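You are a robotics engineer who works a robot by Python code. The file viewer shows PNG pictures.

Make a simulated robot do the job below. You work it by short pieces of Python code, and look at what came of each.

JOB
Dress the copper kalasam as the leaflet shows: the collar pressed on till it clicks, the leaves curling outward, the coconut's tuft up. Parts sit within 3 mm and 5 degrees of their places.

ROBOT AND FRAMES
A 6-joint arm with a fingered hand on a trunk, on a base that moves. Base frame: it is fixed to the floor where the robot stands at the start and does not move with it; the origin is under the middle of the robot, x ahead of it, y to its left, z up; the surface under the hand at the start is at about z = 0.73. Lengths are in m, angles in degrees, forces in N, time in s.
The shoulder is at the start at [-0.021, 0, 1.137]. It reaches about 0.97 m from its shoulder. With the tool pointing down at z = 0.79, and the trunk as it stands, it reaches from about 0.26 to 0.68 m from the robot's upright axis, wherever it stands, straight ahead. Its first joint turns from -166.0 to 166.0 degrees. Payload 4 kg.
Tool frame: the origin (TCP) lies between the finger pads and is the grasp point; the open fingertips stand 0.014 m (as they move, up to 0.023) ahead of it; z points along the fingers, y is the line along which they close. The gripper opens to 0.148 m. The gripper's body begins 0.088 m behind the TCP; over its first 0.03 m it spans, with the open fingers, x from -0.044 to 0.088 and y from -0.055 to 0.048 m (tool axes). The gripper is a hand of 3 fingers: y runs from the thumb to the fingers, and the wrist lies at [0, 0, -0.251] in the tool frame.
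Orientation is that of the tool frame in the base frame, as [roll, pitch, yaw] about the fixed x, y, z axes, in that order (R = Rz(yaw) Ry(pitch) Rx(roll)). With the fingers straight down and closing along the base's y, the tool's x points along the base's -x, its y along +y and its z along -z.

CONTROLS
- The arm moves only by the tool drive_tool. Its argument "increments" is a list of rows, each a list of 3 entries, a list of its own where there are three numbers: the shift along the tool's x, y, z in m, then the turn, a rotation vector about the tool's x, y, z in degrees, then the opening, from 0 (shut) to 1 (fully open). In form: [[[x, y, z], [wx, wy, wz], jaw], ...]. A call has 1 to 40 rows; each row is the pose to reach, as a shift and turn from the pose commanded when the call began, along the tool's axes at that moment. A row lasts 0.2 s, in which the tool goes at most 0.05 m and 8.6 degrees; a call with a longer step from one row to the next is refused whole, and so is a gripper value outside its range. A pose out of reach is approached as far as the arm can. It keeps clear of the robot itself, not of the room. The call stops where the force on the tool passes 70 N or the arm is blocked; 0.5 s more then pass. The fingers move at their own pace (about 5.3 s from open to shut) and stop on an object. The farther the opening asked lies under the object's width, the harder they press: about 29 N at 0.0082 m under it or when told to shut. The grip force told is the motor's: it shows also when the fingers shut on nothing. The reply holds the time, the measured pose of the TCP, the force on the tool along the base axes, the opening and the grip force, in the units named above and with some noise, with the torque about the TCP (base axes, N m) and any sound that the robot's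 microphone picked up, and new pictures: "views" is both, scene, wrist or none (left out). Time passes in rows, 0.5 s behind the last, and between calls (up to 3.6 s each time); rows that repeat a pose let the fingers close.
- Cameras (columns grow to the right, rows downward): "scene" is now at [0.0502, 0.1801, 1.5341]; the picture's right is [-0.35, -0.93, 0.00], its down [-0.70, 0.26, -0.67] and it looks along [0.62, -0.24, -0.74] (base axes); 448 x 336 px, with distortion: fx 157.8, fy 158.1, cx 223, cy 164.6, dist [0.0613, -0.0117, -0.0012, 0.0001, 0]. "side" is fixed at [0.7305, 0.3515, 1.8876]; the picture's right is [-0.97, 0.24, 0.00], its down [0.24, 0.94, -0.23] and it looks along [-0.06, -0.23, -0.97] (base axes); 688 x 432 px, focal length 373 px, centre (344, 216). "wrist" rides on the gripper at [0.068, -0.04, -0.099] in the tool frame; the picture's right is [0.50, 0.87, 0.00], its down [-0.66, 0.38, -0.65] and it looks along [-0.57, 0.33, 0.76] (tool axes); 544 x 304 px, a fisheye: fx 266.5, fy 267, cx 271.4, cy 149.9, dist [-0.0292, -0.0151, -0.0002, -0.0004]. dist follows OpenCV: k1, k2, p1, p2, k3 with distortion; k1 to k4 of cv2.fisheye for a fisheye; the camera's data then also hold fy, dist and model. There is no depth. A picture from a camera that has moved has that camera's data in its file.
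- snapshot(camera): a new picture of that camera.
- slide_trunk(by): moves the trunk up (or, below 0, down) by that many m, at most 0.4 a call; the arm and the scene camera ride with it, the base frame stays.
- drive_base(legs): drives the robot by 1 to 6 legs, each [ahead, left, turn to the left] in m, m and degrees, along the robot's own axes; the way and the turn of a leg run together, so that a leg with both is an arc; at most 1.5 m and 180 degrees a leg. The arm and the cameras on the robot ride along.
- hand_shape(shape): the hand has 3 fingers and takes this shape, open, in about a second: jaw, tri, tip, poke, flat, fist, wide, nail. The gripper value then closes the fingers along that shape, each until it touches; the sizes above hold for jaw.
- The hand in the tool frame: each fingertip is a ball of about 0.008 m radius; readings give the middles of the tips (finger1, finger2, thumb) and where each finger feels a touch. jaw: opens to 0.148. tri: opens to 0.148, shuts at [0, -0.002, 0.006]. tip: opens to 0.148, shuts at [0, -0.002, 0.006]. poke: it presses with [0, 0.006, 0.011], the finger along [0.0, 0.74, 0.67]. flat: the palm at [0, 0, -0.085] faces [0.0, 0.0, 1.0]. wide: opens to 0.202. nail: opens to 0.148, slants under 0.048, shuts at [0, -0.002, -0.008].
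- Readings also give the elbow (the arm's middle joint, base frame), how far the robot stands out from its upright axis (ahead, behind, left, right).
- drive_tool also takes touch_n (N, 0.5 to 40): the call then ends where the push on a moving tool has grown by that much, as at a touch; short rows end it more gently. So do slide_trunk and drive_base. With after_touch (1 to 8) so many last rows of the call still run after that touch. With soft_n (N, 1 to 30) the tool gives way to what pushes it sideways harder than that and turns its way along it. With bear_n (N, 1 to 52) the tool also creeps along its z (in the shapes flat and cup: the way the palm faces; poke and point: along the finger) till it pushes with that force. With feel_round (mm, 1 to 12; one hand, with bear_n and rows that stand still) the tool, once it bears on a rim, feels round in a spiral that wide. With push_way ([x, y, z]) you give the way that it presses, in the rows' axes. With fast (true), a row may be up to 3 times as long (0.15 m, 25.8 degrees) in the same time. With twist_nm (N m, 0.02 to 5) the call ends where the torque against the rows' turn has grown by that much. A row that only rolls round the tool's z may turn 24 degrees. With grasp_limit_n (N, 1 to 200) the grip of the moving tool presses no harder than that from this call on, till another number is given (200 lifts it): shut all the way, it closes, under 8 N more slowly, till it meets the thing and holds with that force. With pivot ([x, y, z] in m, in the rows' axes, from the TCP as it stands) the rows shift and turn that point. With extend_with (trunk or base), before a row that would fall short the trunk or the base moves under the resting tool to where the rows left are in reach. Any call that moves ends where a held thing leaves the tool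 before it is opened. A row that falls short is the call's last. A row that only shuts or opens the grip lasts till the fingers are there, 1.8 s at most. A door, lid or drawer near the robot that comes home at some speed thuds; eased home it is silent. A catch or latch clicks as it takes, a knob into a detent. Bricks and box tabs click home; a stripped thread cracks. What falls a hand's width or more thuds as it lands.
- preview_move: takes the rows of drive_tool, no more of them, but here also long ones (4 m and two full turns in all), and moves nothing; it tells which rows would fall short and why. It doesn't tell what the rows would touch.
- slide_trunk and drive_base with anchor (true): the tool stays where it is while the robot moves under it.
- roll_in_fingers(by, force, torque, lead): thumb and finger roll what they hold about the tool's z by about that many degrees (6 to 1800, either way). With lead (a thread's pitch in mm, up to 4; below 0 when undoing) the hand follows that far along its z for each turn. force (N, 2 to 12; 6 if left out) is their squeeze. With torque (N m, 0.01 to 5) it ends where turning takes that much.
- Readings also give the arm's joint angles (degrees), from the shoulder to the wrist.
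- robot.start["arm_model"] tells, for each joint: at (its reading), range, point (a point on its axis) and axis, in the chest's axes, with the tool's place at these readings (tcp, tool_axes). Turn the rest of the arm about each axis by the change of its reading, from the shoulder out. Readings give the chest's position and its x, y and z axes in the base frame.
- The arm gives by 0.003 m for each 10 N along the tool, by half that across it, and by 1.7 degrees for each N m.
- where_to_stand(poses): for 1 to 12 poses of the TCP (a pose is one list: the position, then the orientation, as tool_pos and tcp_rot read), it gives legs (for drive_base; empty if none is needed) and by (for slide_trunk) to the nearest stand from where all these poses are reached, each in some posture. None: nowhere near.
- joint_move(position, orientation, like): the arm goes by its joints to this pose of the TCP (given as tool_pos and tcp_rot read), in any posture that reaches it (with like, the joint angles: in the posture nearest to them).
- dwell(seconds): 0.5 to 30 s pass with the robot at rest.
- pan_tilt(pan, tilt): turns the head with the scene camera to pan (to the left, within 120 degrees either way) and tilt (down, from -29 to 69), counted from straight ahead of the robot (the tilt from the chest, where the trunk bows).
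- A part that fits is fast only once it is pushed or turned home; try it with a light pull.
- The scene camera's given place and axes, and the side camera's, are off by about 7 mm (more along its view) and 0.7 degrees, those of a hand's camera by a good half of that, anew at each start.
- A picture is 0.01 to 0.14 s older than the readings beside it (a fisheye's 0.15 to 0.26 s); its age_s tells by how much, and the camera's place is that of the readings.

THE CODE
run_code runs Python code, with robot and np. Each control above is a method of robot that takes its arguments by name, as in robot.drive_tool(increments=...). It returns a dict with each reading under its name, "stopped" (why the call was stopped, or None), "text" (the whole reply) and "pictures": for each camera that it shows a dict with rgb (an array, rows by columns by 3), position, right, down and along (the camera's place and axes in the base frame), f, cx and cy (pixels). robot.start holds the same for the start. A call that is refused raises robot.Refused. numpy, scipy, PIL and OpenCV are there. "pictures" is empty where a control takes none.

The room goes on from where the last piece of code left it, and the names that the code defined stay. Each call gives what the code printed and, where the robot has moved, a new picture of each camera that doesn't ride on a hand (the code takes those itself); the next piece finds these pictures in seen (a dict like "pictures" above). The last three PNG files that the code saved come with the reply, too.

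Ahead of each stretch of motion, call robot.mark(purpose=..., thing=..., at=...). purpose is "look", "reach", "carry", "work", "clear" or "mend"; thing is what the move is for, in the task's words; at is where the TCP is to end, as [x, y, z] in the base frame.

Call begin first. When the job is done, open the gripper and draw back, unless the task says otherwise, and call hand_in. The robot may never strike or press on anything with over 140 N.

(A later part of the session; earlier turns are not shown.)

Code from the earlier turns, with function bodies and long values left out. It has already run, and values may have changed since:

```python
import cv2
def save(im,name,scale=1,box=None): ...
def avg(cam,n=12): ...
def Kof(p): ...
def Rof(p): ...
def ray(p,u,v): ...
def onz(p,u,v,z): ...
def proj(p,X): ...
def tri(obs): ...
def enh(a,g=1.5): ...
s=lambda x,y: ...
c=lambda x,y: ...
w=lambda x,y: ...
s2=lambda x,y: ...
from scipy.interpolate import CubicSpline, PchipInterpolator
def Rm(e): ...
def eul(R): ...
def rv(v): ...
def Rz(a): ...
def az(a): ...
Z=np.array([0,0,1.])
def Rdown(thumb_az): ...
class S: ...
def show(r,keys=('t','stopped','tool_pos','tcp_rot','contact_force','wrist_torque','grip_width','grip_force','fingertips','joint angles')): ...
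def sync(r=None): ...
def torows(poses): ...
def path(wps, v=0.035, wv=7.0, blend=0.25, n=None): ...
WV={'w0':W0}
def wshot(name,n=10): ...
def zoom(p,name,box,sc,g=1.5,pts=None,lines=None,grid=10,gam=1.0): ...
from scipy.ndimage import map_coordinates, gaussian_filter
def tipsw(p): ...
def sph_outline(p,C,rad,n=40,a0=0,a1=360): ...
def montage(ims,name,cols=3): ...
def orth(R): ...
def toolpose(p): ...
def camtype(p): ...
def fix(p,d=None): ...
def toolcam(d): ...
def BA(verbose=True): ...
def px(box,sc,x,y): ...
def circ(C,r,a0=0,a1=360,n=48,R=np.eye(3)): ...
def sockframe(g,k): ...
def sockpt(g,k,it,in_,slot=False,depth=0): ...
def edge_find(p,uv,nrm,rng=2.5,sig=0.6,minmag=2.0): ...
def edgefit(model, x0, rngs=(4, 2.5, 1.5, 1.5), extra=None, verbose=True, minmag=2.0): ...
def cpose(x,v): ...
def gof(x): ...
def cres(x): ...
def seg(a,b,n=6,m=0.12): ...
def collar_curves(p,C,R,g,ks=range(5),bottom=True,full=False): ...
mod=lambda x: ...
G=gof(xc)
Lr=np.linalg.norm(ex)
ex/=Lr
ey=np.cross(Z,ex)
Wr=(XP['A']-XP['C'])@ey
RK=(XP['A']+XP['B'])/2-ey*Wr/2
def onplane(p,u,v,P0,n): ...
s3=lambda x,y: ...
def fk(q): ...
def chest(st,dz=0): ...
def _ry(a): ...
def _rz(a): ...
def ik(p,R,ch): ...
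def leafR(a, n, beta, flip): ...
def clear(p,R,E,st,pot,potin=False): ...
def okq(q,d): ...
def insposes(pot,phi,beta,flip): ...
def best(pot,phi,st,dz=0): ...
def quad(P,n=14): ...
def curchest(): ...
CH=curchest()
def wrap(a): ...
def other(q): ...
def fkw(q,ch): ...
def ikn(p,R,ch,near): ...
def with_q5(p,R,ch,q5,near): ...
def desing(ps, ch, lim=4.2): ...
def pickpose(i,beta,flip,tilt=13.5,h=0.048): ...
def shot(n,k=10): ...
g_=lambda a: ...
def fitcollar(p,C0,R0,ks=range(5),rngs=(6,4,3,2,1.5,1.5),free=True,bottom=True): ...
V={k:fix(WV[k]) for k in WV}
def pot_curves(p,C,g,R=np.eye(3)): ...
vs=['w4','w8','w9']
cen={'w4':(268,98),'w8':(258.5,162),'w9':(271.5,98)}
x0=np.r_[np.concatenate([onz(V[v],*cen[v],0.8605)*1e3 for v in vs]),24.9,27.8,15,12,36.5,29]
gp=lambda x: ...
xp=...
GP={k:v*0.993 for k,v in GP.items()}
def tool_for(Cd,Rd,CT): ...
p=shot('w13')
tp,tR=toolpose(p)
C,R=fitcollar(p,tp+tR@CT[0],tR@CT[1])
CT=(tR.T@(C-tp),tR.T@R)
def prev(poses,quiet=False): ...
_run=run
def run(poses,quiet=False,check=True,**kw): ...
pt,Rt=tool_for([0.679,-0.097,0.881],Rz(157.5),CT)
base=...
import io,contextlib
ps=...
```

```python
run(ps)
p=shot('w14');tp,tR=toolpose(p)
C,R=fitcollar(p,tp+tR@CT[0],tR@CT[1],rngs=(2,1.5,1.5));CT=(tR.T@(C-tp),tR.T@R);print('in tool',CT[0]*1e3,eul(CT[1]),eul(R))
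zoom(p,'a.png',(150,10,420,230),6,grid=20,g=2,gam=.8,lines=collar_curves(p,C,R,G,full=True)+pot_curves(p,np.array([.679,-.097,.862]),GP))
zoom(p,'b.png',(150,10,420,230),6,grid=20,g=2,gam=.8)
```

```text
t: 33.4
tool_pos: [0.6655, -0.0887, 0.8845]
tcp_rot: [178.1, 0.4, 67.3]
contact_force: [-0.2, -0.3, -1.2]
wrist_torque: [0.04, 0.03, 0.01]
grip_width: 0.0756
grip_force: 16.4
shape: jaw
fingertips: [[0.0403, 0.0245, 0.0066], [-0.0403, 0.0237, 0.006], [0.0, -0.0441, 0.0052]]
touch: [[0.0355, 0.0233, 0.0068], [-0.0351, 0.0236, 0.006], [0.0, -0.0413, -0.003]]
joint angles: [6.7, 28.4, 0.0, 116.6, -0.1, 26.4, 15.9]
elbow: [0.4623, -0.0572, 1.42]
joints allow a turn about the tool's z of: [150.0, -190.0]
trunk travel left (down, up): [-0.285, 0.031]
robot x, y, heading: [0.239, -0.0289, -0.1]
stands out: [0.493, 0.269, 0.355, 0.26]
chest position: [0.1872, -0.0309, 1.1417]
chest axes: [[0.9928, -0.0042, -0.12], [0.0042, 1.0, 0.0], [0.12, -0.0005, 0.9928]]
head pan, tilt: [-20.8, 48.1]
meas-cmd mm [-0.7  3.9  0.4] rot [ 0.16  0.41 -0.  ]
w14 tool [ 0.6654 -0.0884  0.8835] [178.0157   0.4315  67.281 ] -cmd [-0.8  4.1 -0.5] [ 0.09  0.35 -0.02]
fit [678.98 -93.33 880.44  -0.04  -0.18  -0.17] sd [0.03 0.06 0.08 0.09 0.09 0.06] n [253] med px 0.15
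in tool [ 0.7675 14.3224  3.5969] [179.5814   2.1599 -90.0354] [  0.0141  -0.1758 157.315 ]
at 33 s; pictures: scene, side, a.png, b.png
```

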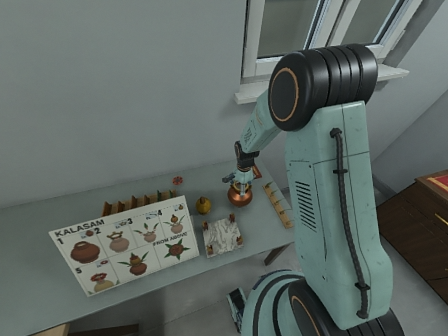

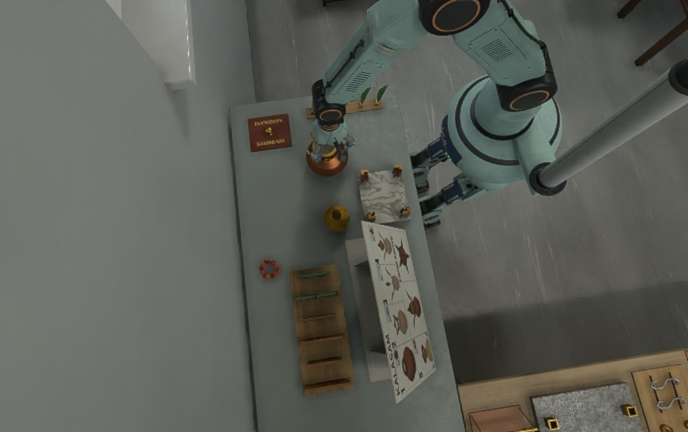

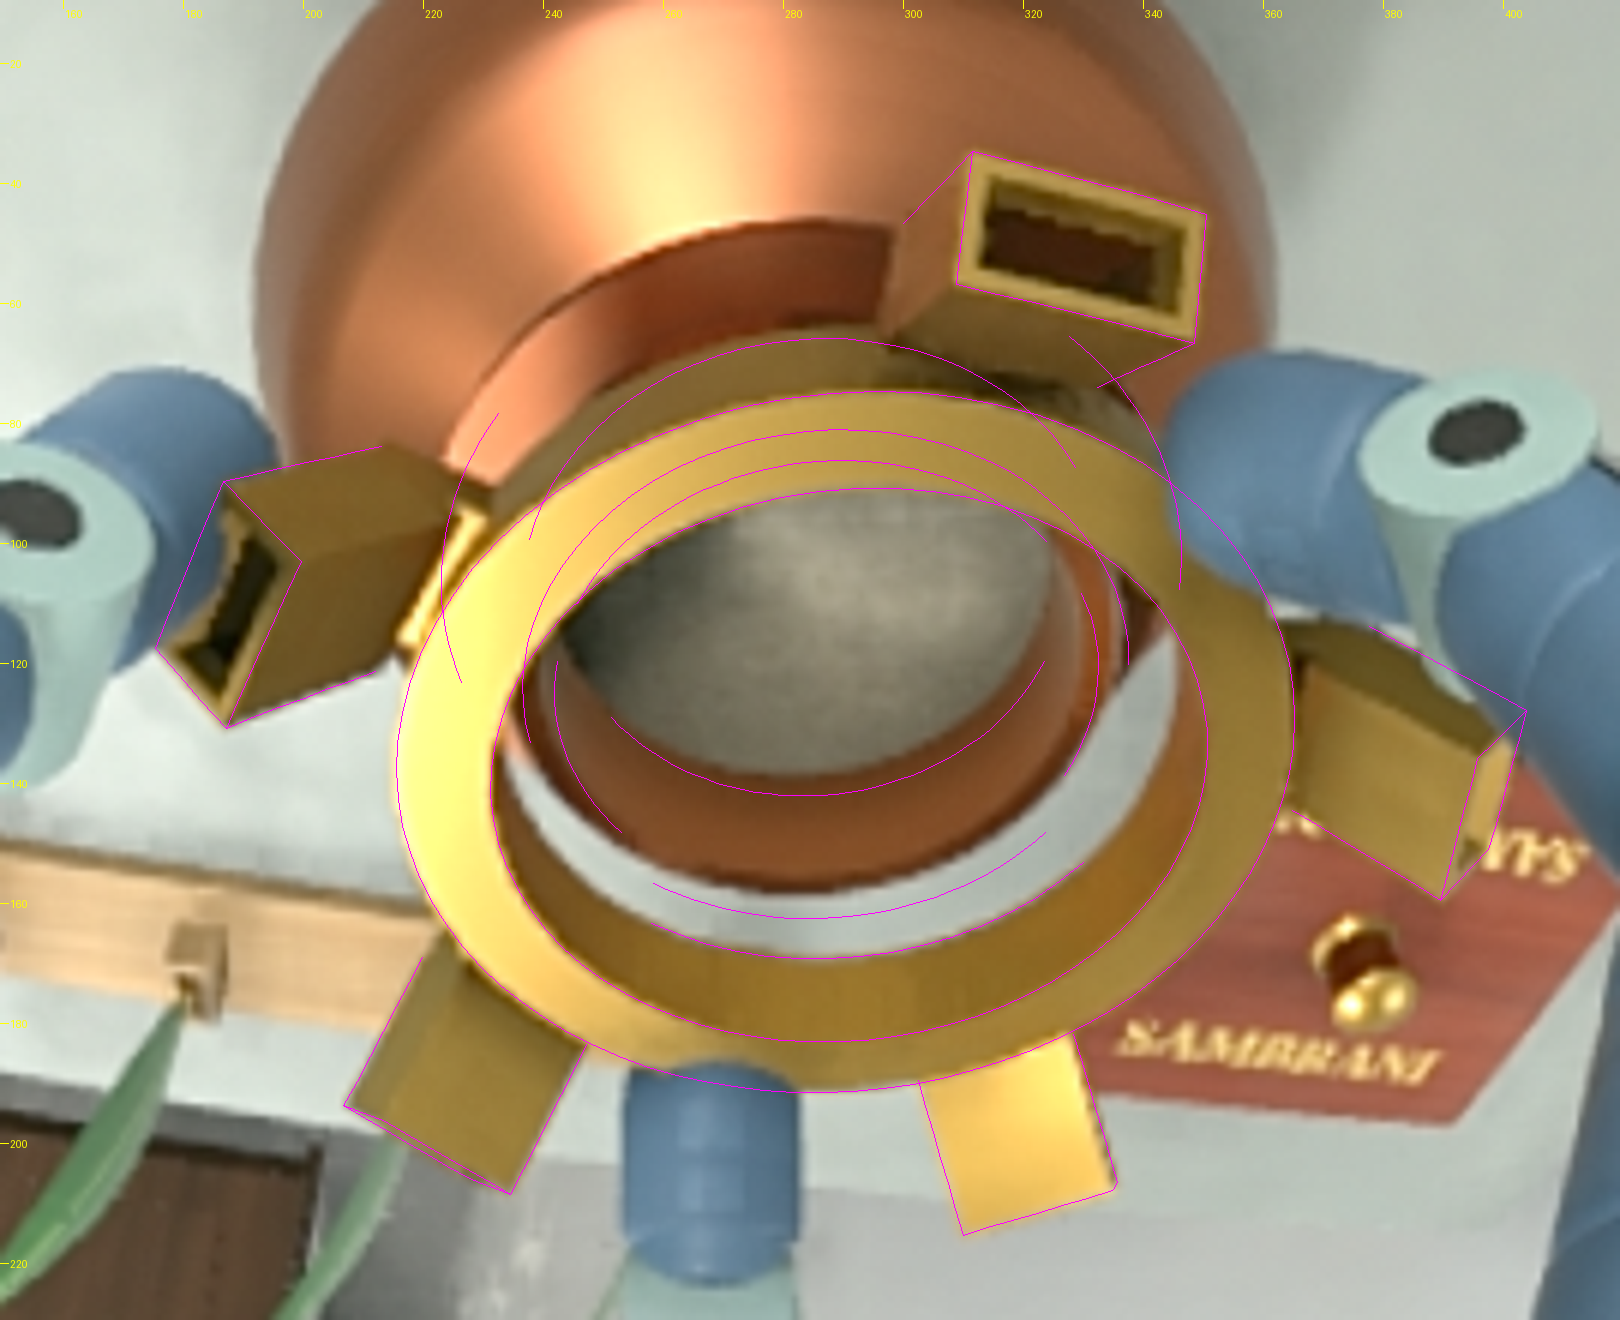

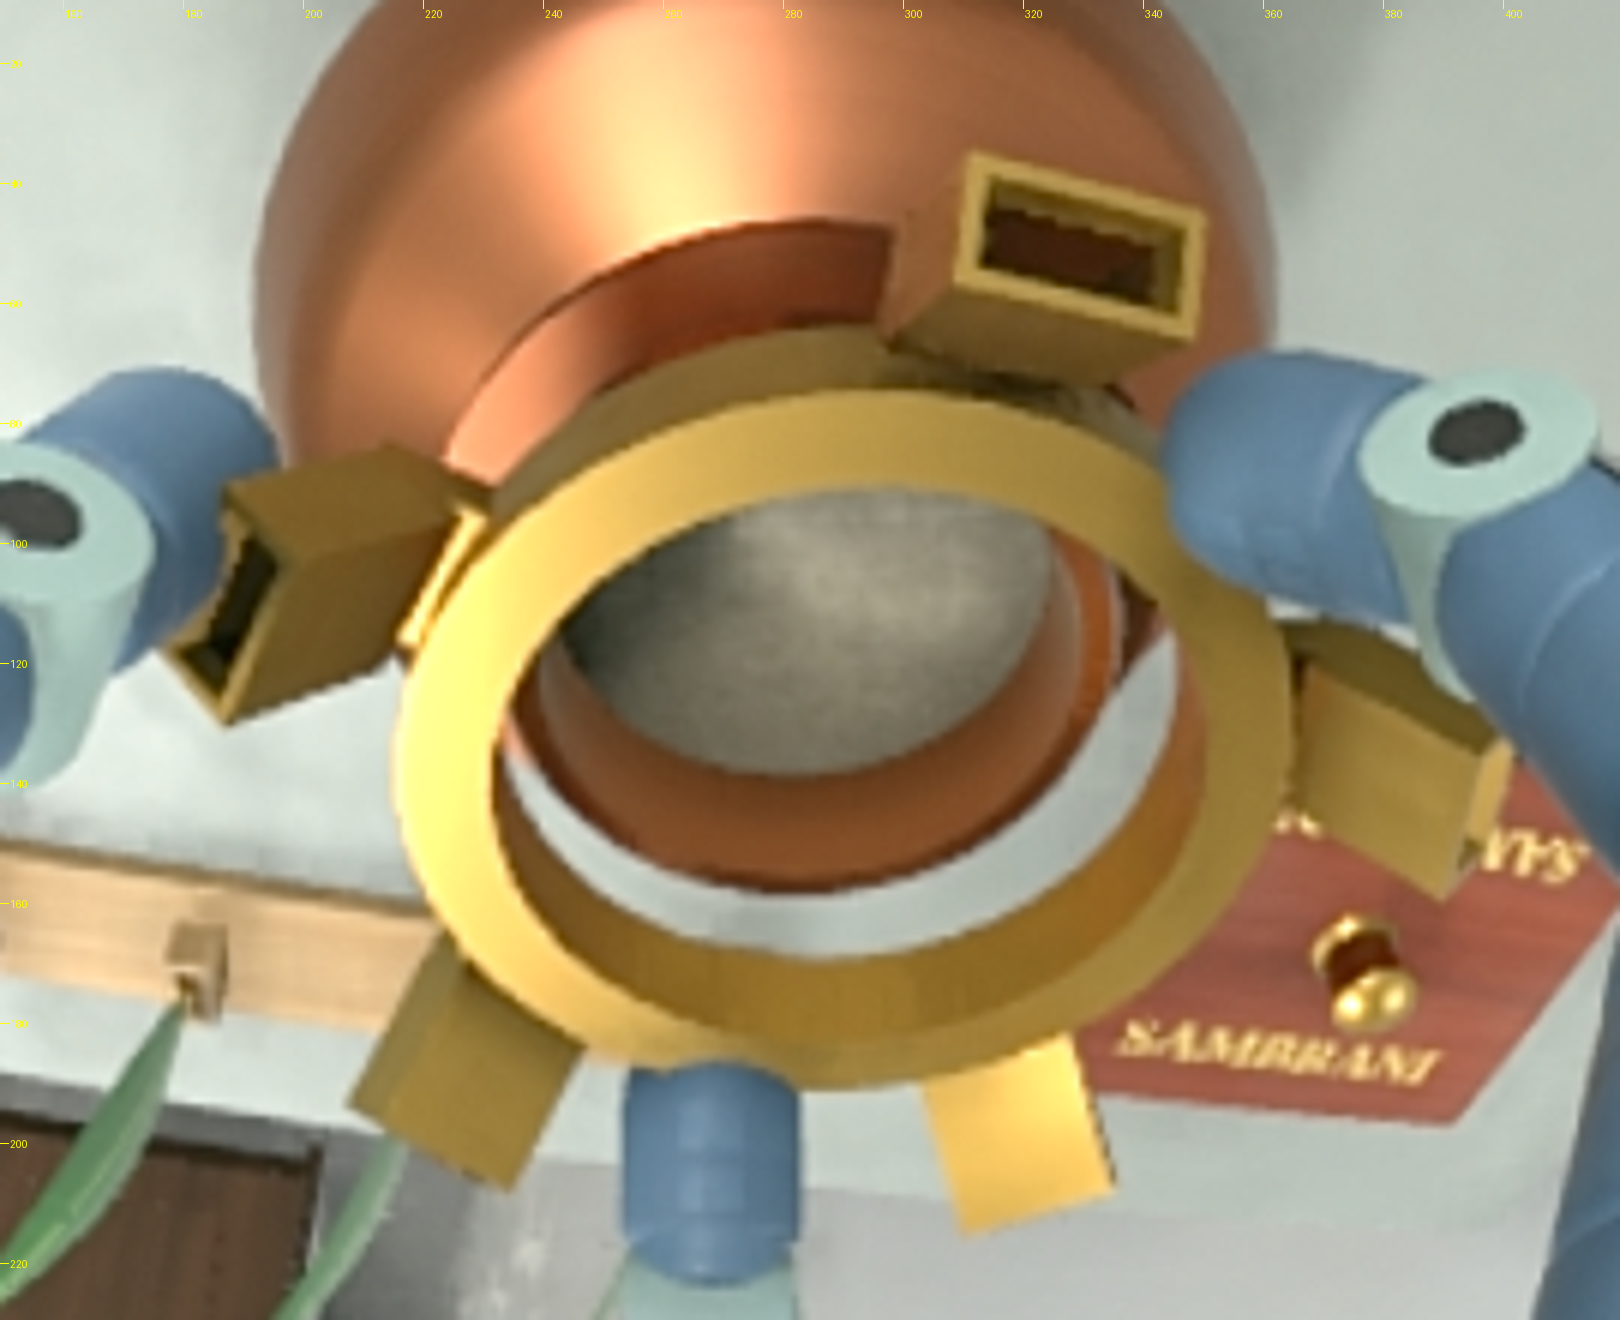

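```python
def pot_curves2(p,C,g):
    o_=p['position']-C; ca=np.degrees(np.arctan2(o_[1],o_[0])); m=1e-3
    return [circ(C,g['ro']*m,ca+125,ca+245,40),circ(C-Z*g['dr']*m,g['ri']*m,ca+110,ca+265,50),circ(C,g['ri']*m,ca-110,ca-70,12),circ(C,g['ri']*m,ca+90,ca+115,8),circ(C-Z*g['dl']*m,g['rl']*m,ca+45,ca+62,10)]
x=edgefit(lambda x:[(p,pot_curves2(p,x*1e-3,GP))],[677.5,-94.3,862],rngs=(3,2,1.5,1.5));PR=x*1e-3
print('pot-collar',(PR-C)*1e3)
zoom(p,'a.png',(200,30,380,200),8,grid=20,g=2,gam=.8,lines=pot_curves2(p,PR,GP))
```

```text
fit [677.34 -95.22 860.67] sd [0.06 0.17 0.18] n [117] med px 0.13
pot-collar [ -1.6387  -1.8901 -19.767 ]
at 33 s; pictures: a.png
```

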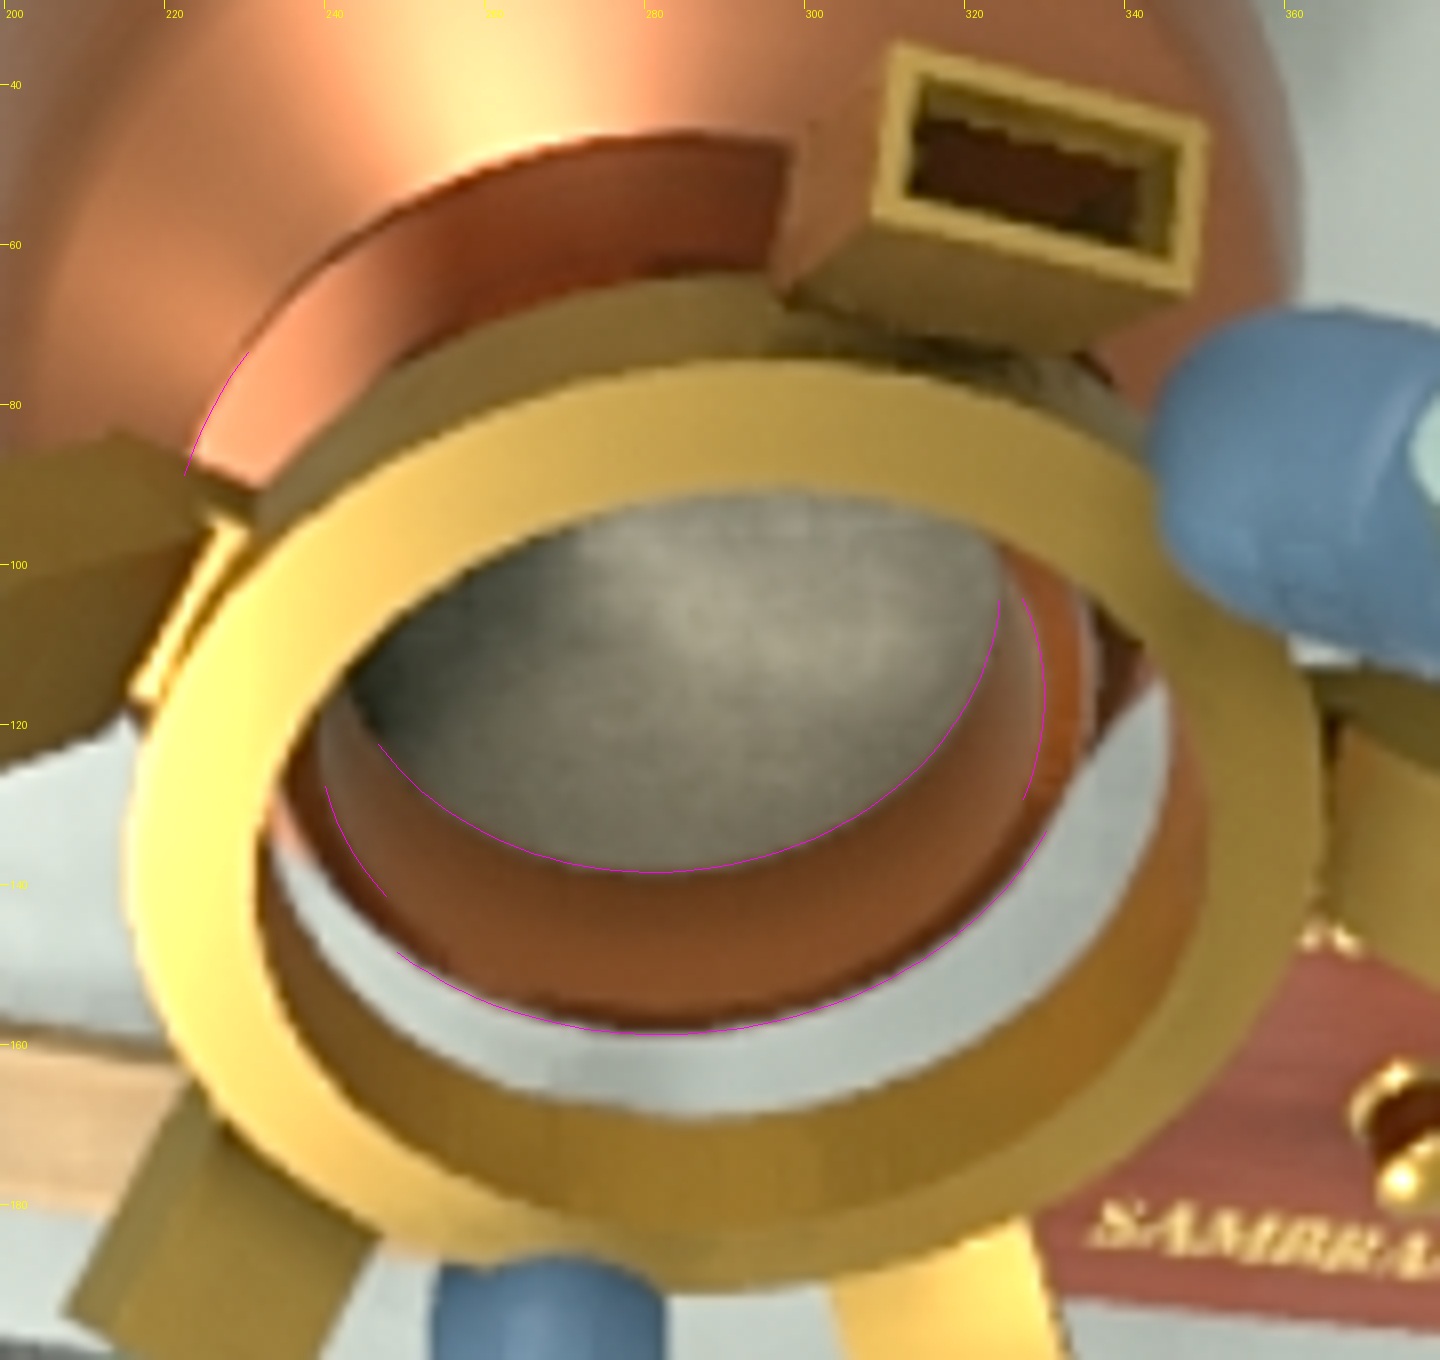

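```python
p1=S.p+[-0.0016,-0.0022,-0.004]
ps=[(p1,S.R,S.jaw)]+[(p1-Z*0.002*k,S.R,S.jaw) for k in range(1,12)]
Rc_=S.R.copy();pc_=p1.copy()
r=run(ps,touch_n=6)
p=shot('w15');tp,tR=toolpose(p)
C,R=fitcollar(p,tp+tR@CT[0],tR@CT[1],rngs=(3,2,1.5,1.5),bottom=False);print('in tool',tR.T@(C-tp)*1e3,eul(tR.T@R),eul(R))
zoom(p,'a.png',(150,10,420,230),6,grid=20,g=2,gam=.8)
```

```text
t: 36.6
tool_pos: [0.6643, -0.0925, 0.8604]
tcp_rot: [177.8, 0.3, 67.3]
contact_force: [-1.2, 1.6, 0.0]
wrist_torque: [-0.03, -0.04, 0.01]
grip_width: 0.0755
grip_force: 15.9
shape: jaw
fingertips: [[0.0414, 0.0241, 0.0062], [-0.0391, 0.0241, 0.0062], [-0.0002, -0.0432, 0.0056]]
touch: [[0.0375, 0.0221, 0.0053], [-0.0345, 0.0234, 0.005], [0.0003, -0.0412, -0.0033]]
joint angles: [7.0, 31.4, 0.0, 116.9, -0.2, 22.8, 15.6]
elbow: [0.4769, -0.0612, 1.4085]
joints allow a turn about the tool's z of: [150.0, -190.0]
trunk travel left (down, up): [-0.285, 0.031]
robot x, y, heading: [0.2391, -0.0289, -0.1]
stands out: [0.492, 0.27, 0.356, 0.26]
chest position: [0.1871, -0.0307, 1.1417]
chest axes: [[0.9928, -0.0042, -0.1199], [0.0042, 1.0, -0.0003], [0.1199, -0.0002, 0.9928]]
head pan, tilt: [-20.8, 48.1]
heard: snap
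stopped in row 12: the force on the tool changed by as much as was asked; the commanded pose now lies on the row's line, as far along as the tool got
meas-cmd mm [-0.3  2.3  2.3] rot [0.13 0.1  0.  ]
synced; stopped: stopped in row 12: the force on the tool changed by as much as was asked; the commanded pose now lies on the row's line, as far along as the tool got
w15 tool [ 0.6641 -0.0912  0.8599] [177.8733   0.3238  67.3997] -cmd [-0.2  1.3 -0.5] [0.01 0.08 0.1 ]
fit [677.55 -95.38 857.17  -0.26   0.26   0.34] sd [0.03 0.06 0.09 0.1  0.09 0.06] n [223] med px 0.17
in tool [ 1.3462 13.8669  3.2634] [179.9093   2.2947 -90.378 ] [  0.2471  -0.1702 157.7765]
at 37 s; pictures: scene, side, a.png
```

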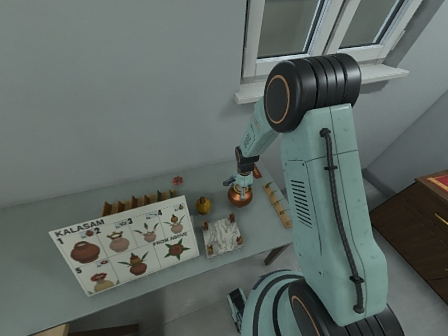

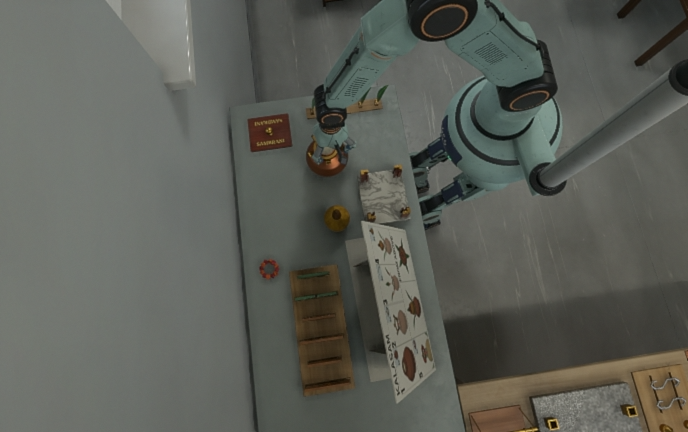

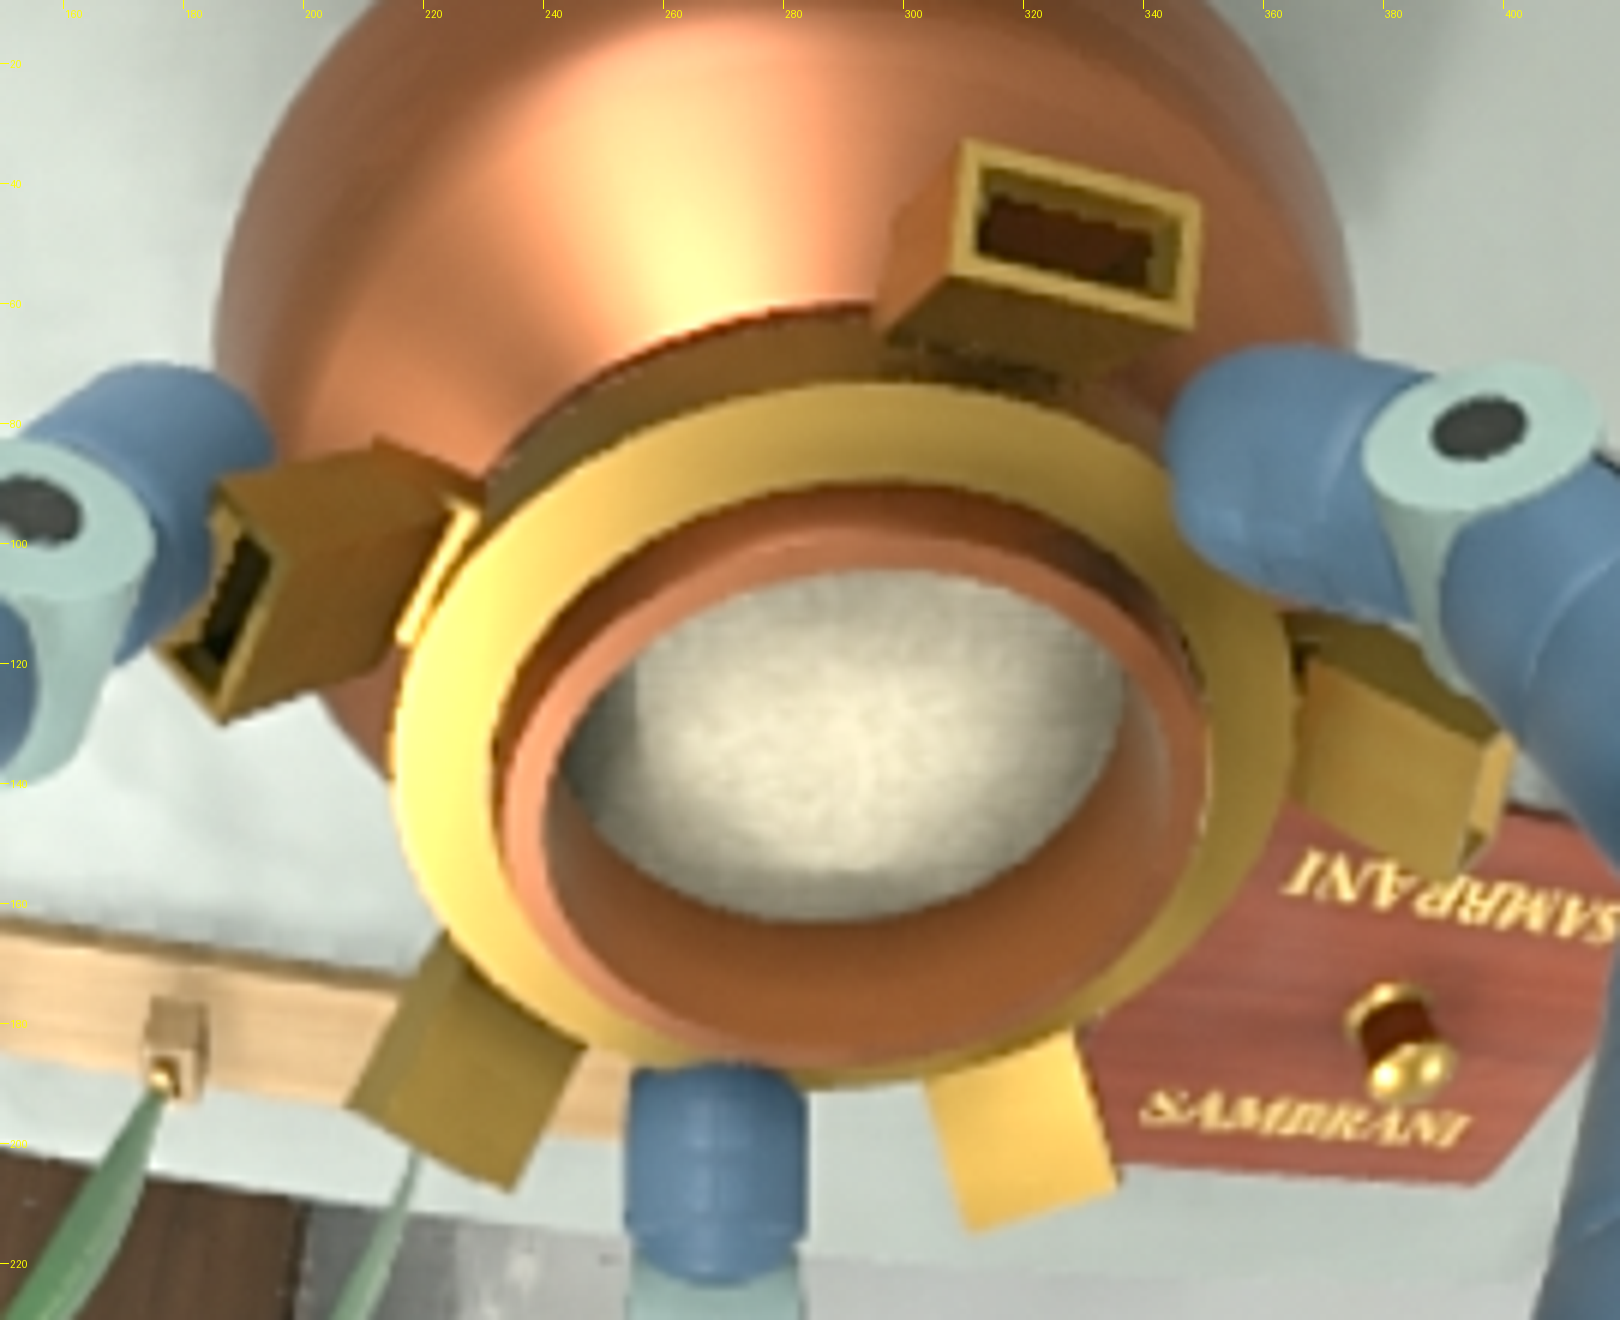

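```python
S.R=Rc_; S.p=np.array([pc_[0],pc_[1],0.8600])
robot.mark(purpose='work',thing='collar',at=list(map(float,S.p)))
pk=S.p.copy()
r=run([(S.p+Z*0.0007*k,S.R,S.jaw) for k in range(1,7)],touch_n=4)
p=shot('w16');tp,tR=toolpose(p)
C2,R2=fitcollar(p,C,R,rngs=(3,2,1.5,1.5),bottom=False);print('in tool',tR.T@(C2-tp)*1e3,eul(R2))
for v,Cc in(('w15',C),('w16',C2)):
    x=edgefit(lambda x:[(V[v],[pot_curves(V[v],x*1e-3,GP)[i] for i in(0,2,6,7,8)])],Cc*1e3+[0,0,4.5],rngs=(3,2,1.5,1.5));print('rim - collar',x-Cc*1e3)
zoom(p,'a.png',(150,10,420,230),4,grid=20,g=2,gam=.8)
```

```text
t: 37.7
tool_pos: [0.6641, -0.0928, 0.8606]
tcp_rot: [177.7, 0.4, 67.6]
contact_force: [-0.7, 3.0, -2.3]
wrist_torque: [-0.06, -0.03, 0.04]
grip_width: 0.0755
grip_force: 15.7
shape: jaw
fingertips: [[0.0414, 0.0241, 0.0062], [-0.0391, 0.0241, 0.0062], [0.0, -0.0451, 0.0052]]
touch: [[0.0367, 0.0214, 0.0061], [-0.0339, 0.0231, 0.0062], [0.0002, -0.0408, -0.0035]]
joint angles: [7.1, 31.3, 0.0, 117.1, -0.2, 22.7, 15.5]
elbow: [0.4769, -0.0612, 1.4085]
joints allow a turn about the tool's z of: [150.0, -190.0]
trunk travel left (down, up): [-0.285, 0.032]
robot x, y, heading: [0.2391, -0.0288, -0.1]
stands out: [0.491, 0.269, 0.356, 0.26]
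chest position: [0.1874, -0.0306, 1.1417]
chest axes: [[0.9928, -0.0042, -0.1201], [0.0042, 1.0, -0.0003], [0.1201, -0.0002, 0.9928]]
head pan, tilt: [-20.8, 48.1]
stopped in row 3: the force on the tool changed by as much as was asked; the commanded pose now lies on the row's line, as far along as the tool got
meas-cmd mm [-0.5  2.  -3.6] rot [0.   0.05 0.3 ]
synced; stopped: stopped in row 3: the force on the tool changed by as much as was asked; the commanded pose now lies on the row's line, as far along as the tool got
w16 tool [ 0.6647 -0.092   0.8597] [177.7173   0.4857  67.499 ] -cmd [ 0.6  0.8 -0.9] [-0.07  0.05 -0.1 ]
fit [678.16 -96.06 856.89  -0.15  -0.03   0.13] sd [0.03 0.07 0.09 0.11 0.09 0.06] n [222] med px 0.19
in tool [ 1.3934 13.8656  3.3923] [  0.3738  -0.086  157.9041]
fit [677.7  -95.77 861.37] sd [0.04 0.08 0.12] n [131] med px 0.13
rim - collar [ 0.1454 -0.3941  4.2068]
fit [678.27 -96.3  861.29] sd [0.04 0.09 0.12] n [131] med px 0.14
rim - collar [ 0.1026 -0.2454  4.4006]
at 38 s; pictures: scene, side, a.png
```

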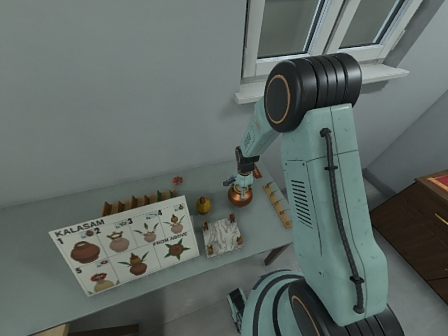

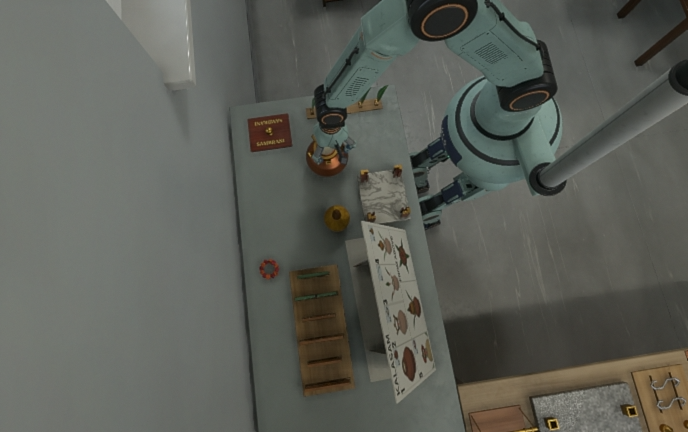

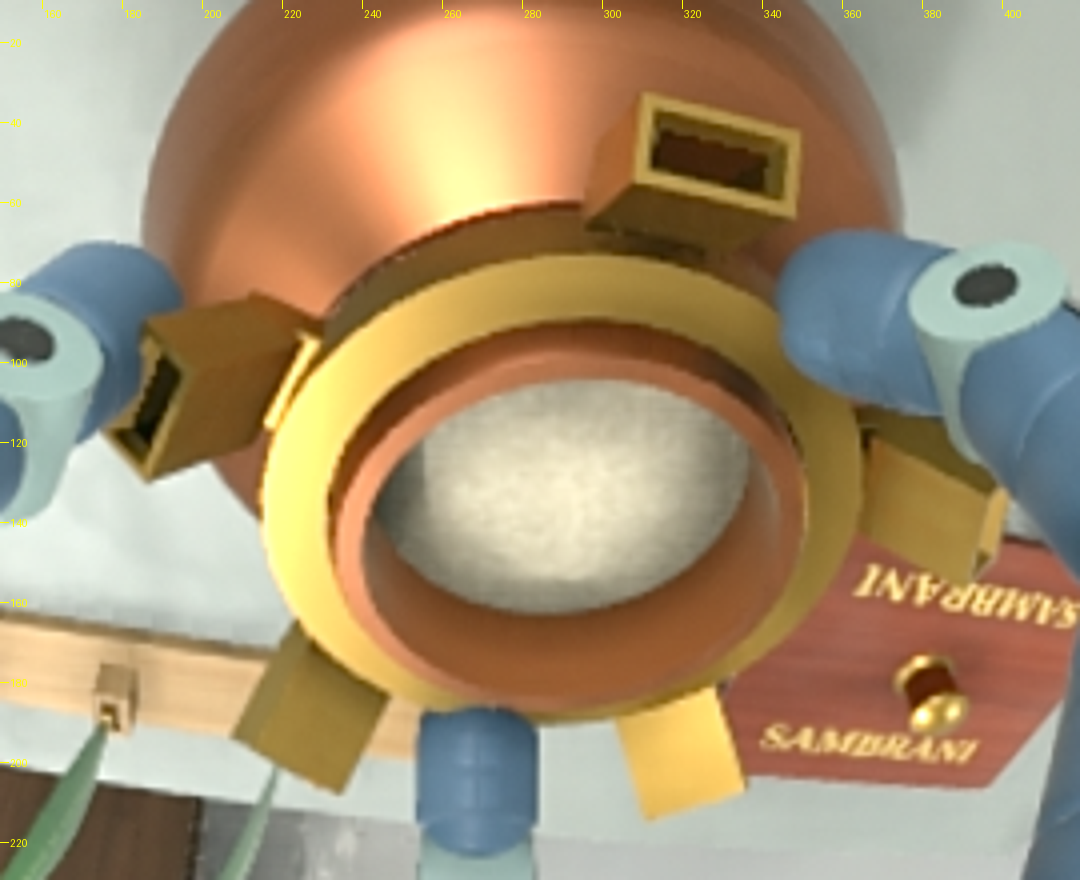

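```python
COL=(np.array([0.678,-0.0958,0.857]),Rz(157.8))
KN=np.array([0,.1,.25,.4,.55,.7,.85,1.])
def leaf_geom(lg,u):
    # leaf frame: x = width, y = concave side, z = along stem from its tip (mm)
    uu=np.linspace(0,1,101);th=np.radians(lg['t1']*uu+lg['t2']*uu**2);ds=lg['L']/100
    y=np.r_[0,np.cumsum(np.sin((th[1:]+th[:-1])/2))*ds];z=lg['Ls']+np.r_[0,np.cumsum(np.cos((th[1:]+th[:-1])/2))*ds]
    t=np.interp(u,uu,th);c_=np.c_[0*u,np.interp(u,uu,y),np.interp(u,uu,z)]
    return c_,np.c_[0*u,np.cos(t),-np.sin(t)],PchipInterpolator(KN,lg['w'])(u)
def leaf_curves(p,O,R,lg,u0=0.06,u1=0.98,n=36,tip=True):
    u=np.linspace(u0,u1,n);c_,nn,w_=leaf_geom(lg,u);o_=R.T@(p['position']-O)*1e3;d=o_-c_;cs=[]
    for sgn in(1,-1):
        k=-np.tanh((d*nn).sum(1)*d[:,0]*sgn/20)
        cs.append(c_+np.outer(w_*sgn,[1,0,0])+nn*(k*lg['th'])[:,None])
    if tip:
        e,ne,_=leaf_geom(lg,np.array([1.]));tg=np.cross([1,0,0],ne[0]);v=np.cross(tg,o_-e[0]);v/=np.linalg.norm(v);cs.append(e+np.outer(np.linspace(-.3,.3,4),v))
    return [O+c__*1e-3@R.T for c__ in cs]
RKc=RK+np.array([0.0,0,-0.0023]);RL0=np.array([ey,-ex,Z]).T
def rackpose(i,lean=3.,side=0.,d=np.zeros(3)):
    R=RL0@rv([-lean,side,0]);return RKc+ex*0.0546*(3-i)+Z*0.007-R[:,2]*0.007+d*1e-3,R
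def fmask(p):
    raw=p['raw'];a=gaussian_filter(raw['rgb'],(1,1,0));m=(a[...,2]>a[...,0]*1.3)&(a[...,2]>a[...,1]*1.08)
    raw['mask']=cv2.dilate(m.astype(np.uint8),np.ones((5,5),np.uint8))>0
use={'w0':[(1,.1,.98,0)],'w1':[(i,.06,.98,1) for i in range(1,6)],'w2':[(4,.06,.7,0),(3,.06,.98,1),(1,.06,.85,0)],'w7':[(5,.06,.98,1),(1,.06,.98,1),(2,.06,.7,0)],'w9':[(1,.06,.98,1),(2,.06,.98,1),(3,.06,.9,0)],'w10':[(1,.06,.5,0),(2,.06,.5,0),(4,.06,.6,0),(5,.06,.5,0)]}
lgof=lambda x:dict(Ls=18.,L=x[0],t1=x[1],t2=x[2],th=x[3],w=x[4:12])
def lmodel(x):
    lg=lgof(x);out=[]
    for j,(v,L) in enumerate(use.items()):
        cs=[]
        for i,a,b,t in L: cs+=leaf_curves(V[v],*rackpose(i,x[12+i-1],x[17+i-1],x[22+3*j:25+3*j]),lg,a,b,24,t)
        d=x[22+3*j:25+3*j]*1e-3
        if v in('w1','w2'): cs+=[seg(RKc+d+ey*Wr/2+ex*a,RKc+d+ey*Wr/2+ex*b,12) for a,b in[(-Lr/2,0),(0.06,Lr/2)]]+[seg(RKc+d+ey*Wr/2+ex*a,RKc+d-ey*Wr/2+ex*a,12) for a in(-Lr/2,Lr/2)]
        out.append((V[v],cs))
    return out
D0={'w7':[0,0,0],'w9':[-1.5,2,1],'w10':[-1,4,-1]}
x0=np.r_[94,30,0,1,[4,8.5,12,12.5,11,8,4.5,1],[3]*5,[0]*5,np.concatenate([D0.get(v,[0,0,0]) for v in use])]
xl=edgefit(lmodel,x0,rngs=(3,2.5,2,1.5,1.5),extra=lambda x:np.r_[(x[12:17]-3)/1,x[17:22]/1,(x[22:]-x0[22:])/1.0,(x[4:12]-x0[4:12])/2]);LG=lgof(xl)
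M=lmodel(xl)
zoom(M[1][0],'a.png',(110,95,365,235),6,lines=M[1][1]);zoom(M[2][0],'b.png',(95,140,355,304),6,lines=M[2][1]);zoom(M[3][0],'c.png',(0,110,250,290),6,lines=M[3][1])
```

```text
fit [ 94.7   38.45 -11.23   0.1    3.83   9.89  14.73  15.88  13.37   9.46
   5.25   1.37   3.5    3.25   3.25   3.44   3.3    0.17   0.19   0.88
  -0.16   0.28  -0.42  -0.93   0.13  -0.63  -0.26   0.39  -0.5   -0.82
  -0.04   0.02  -1.66  -1.63  -1.87  -0.57   4.9   -0.71   1.72  -1.64] sd [0.34 1.55 1.71 0.04 0.87 0.19 0.16 0.15 0.18 0.21 0.24 0.43 0.33 0.32
 0.31 0.3  0.34 0.22 0.26 0.27 0.25 0.37 0.74 0.43 0.86 0.13 0.2  0.3
 0.12 0.19 0.17 0.17 0.28 0.35 0.19 0.52 0.48 0.15 0.21 0.38] n [46, 288, 178, 136, 131, 184] med px 0.17
at 38 s; pictures: a.png, b.png, c.png
```

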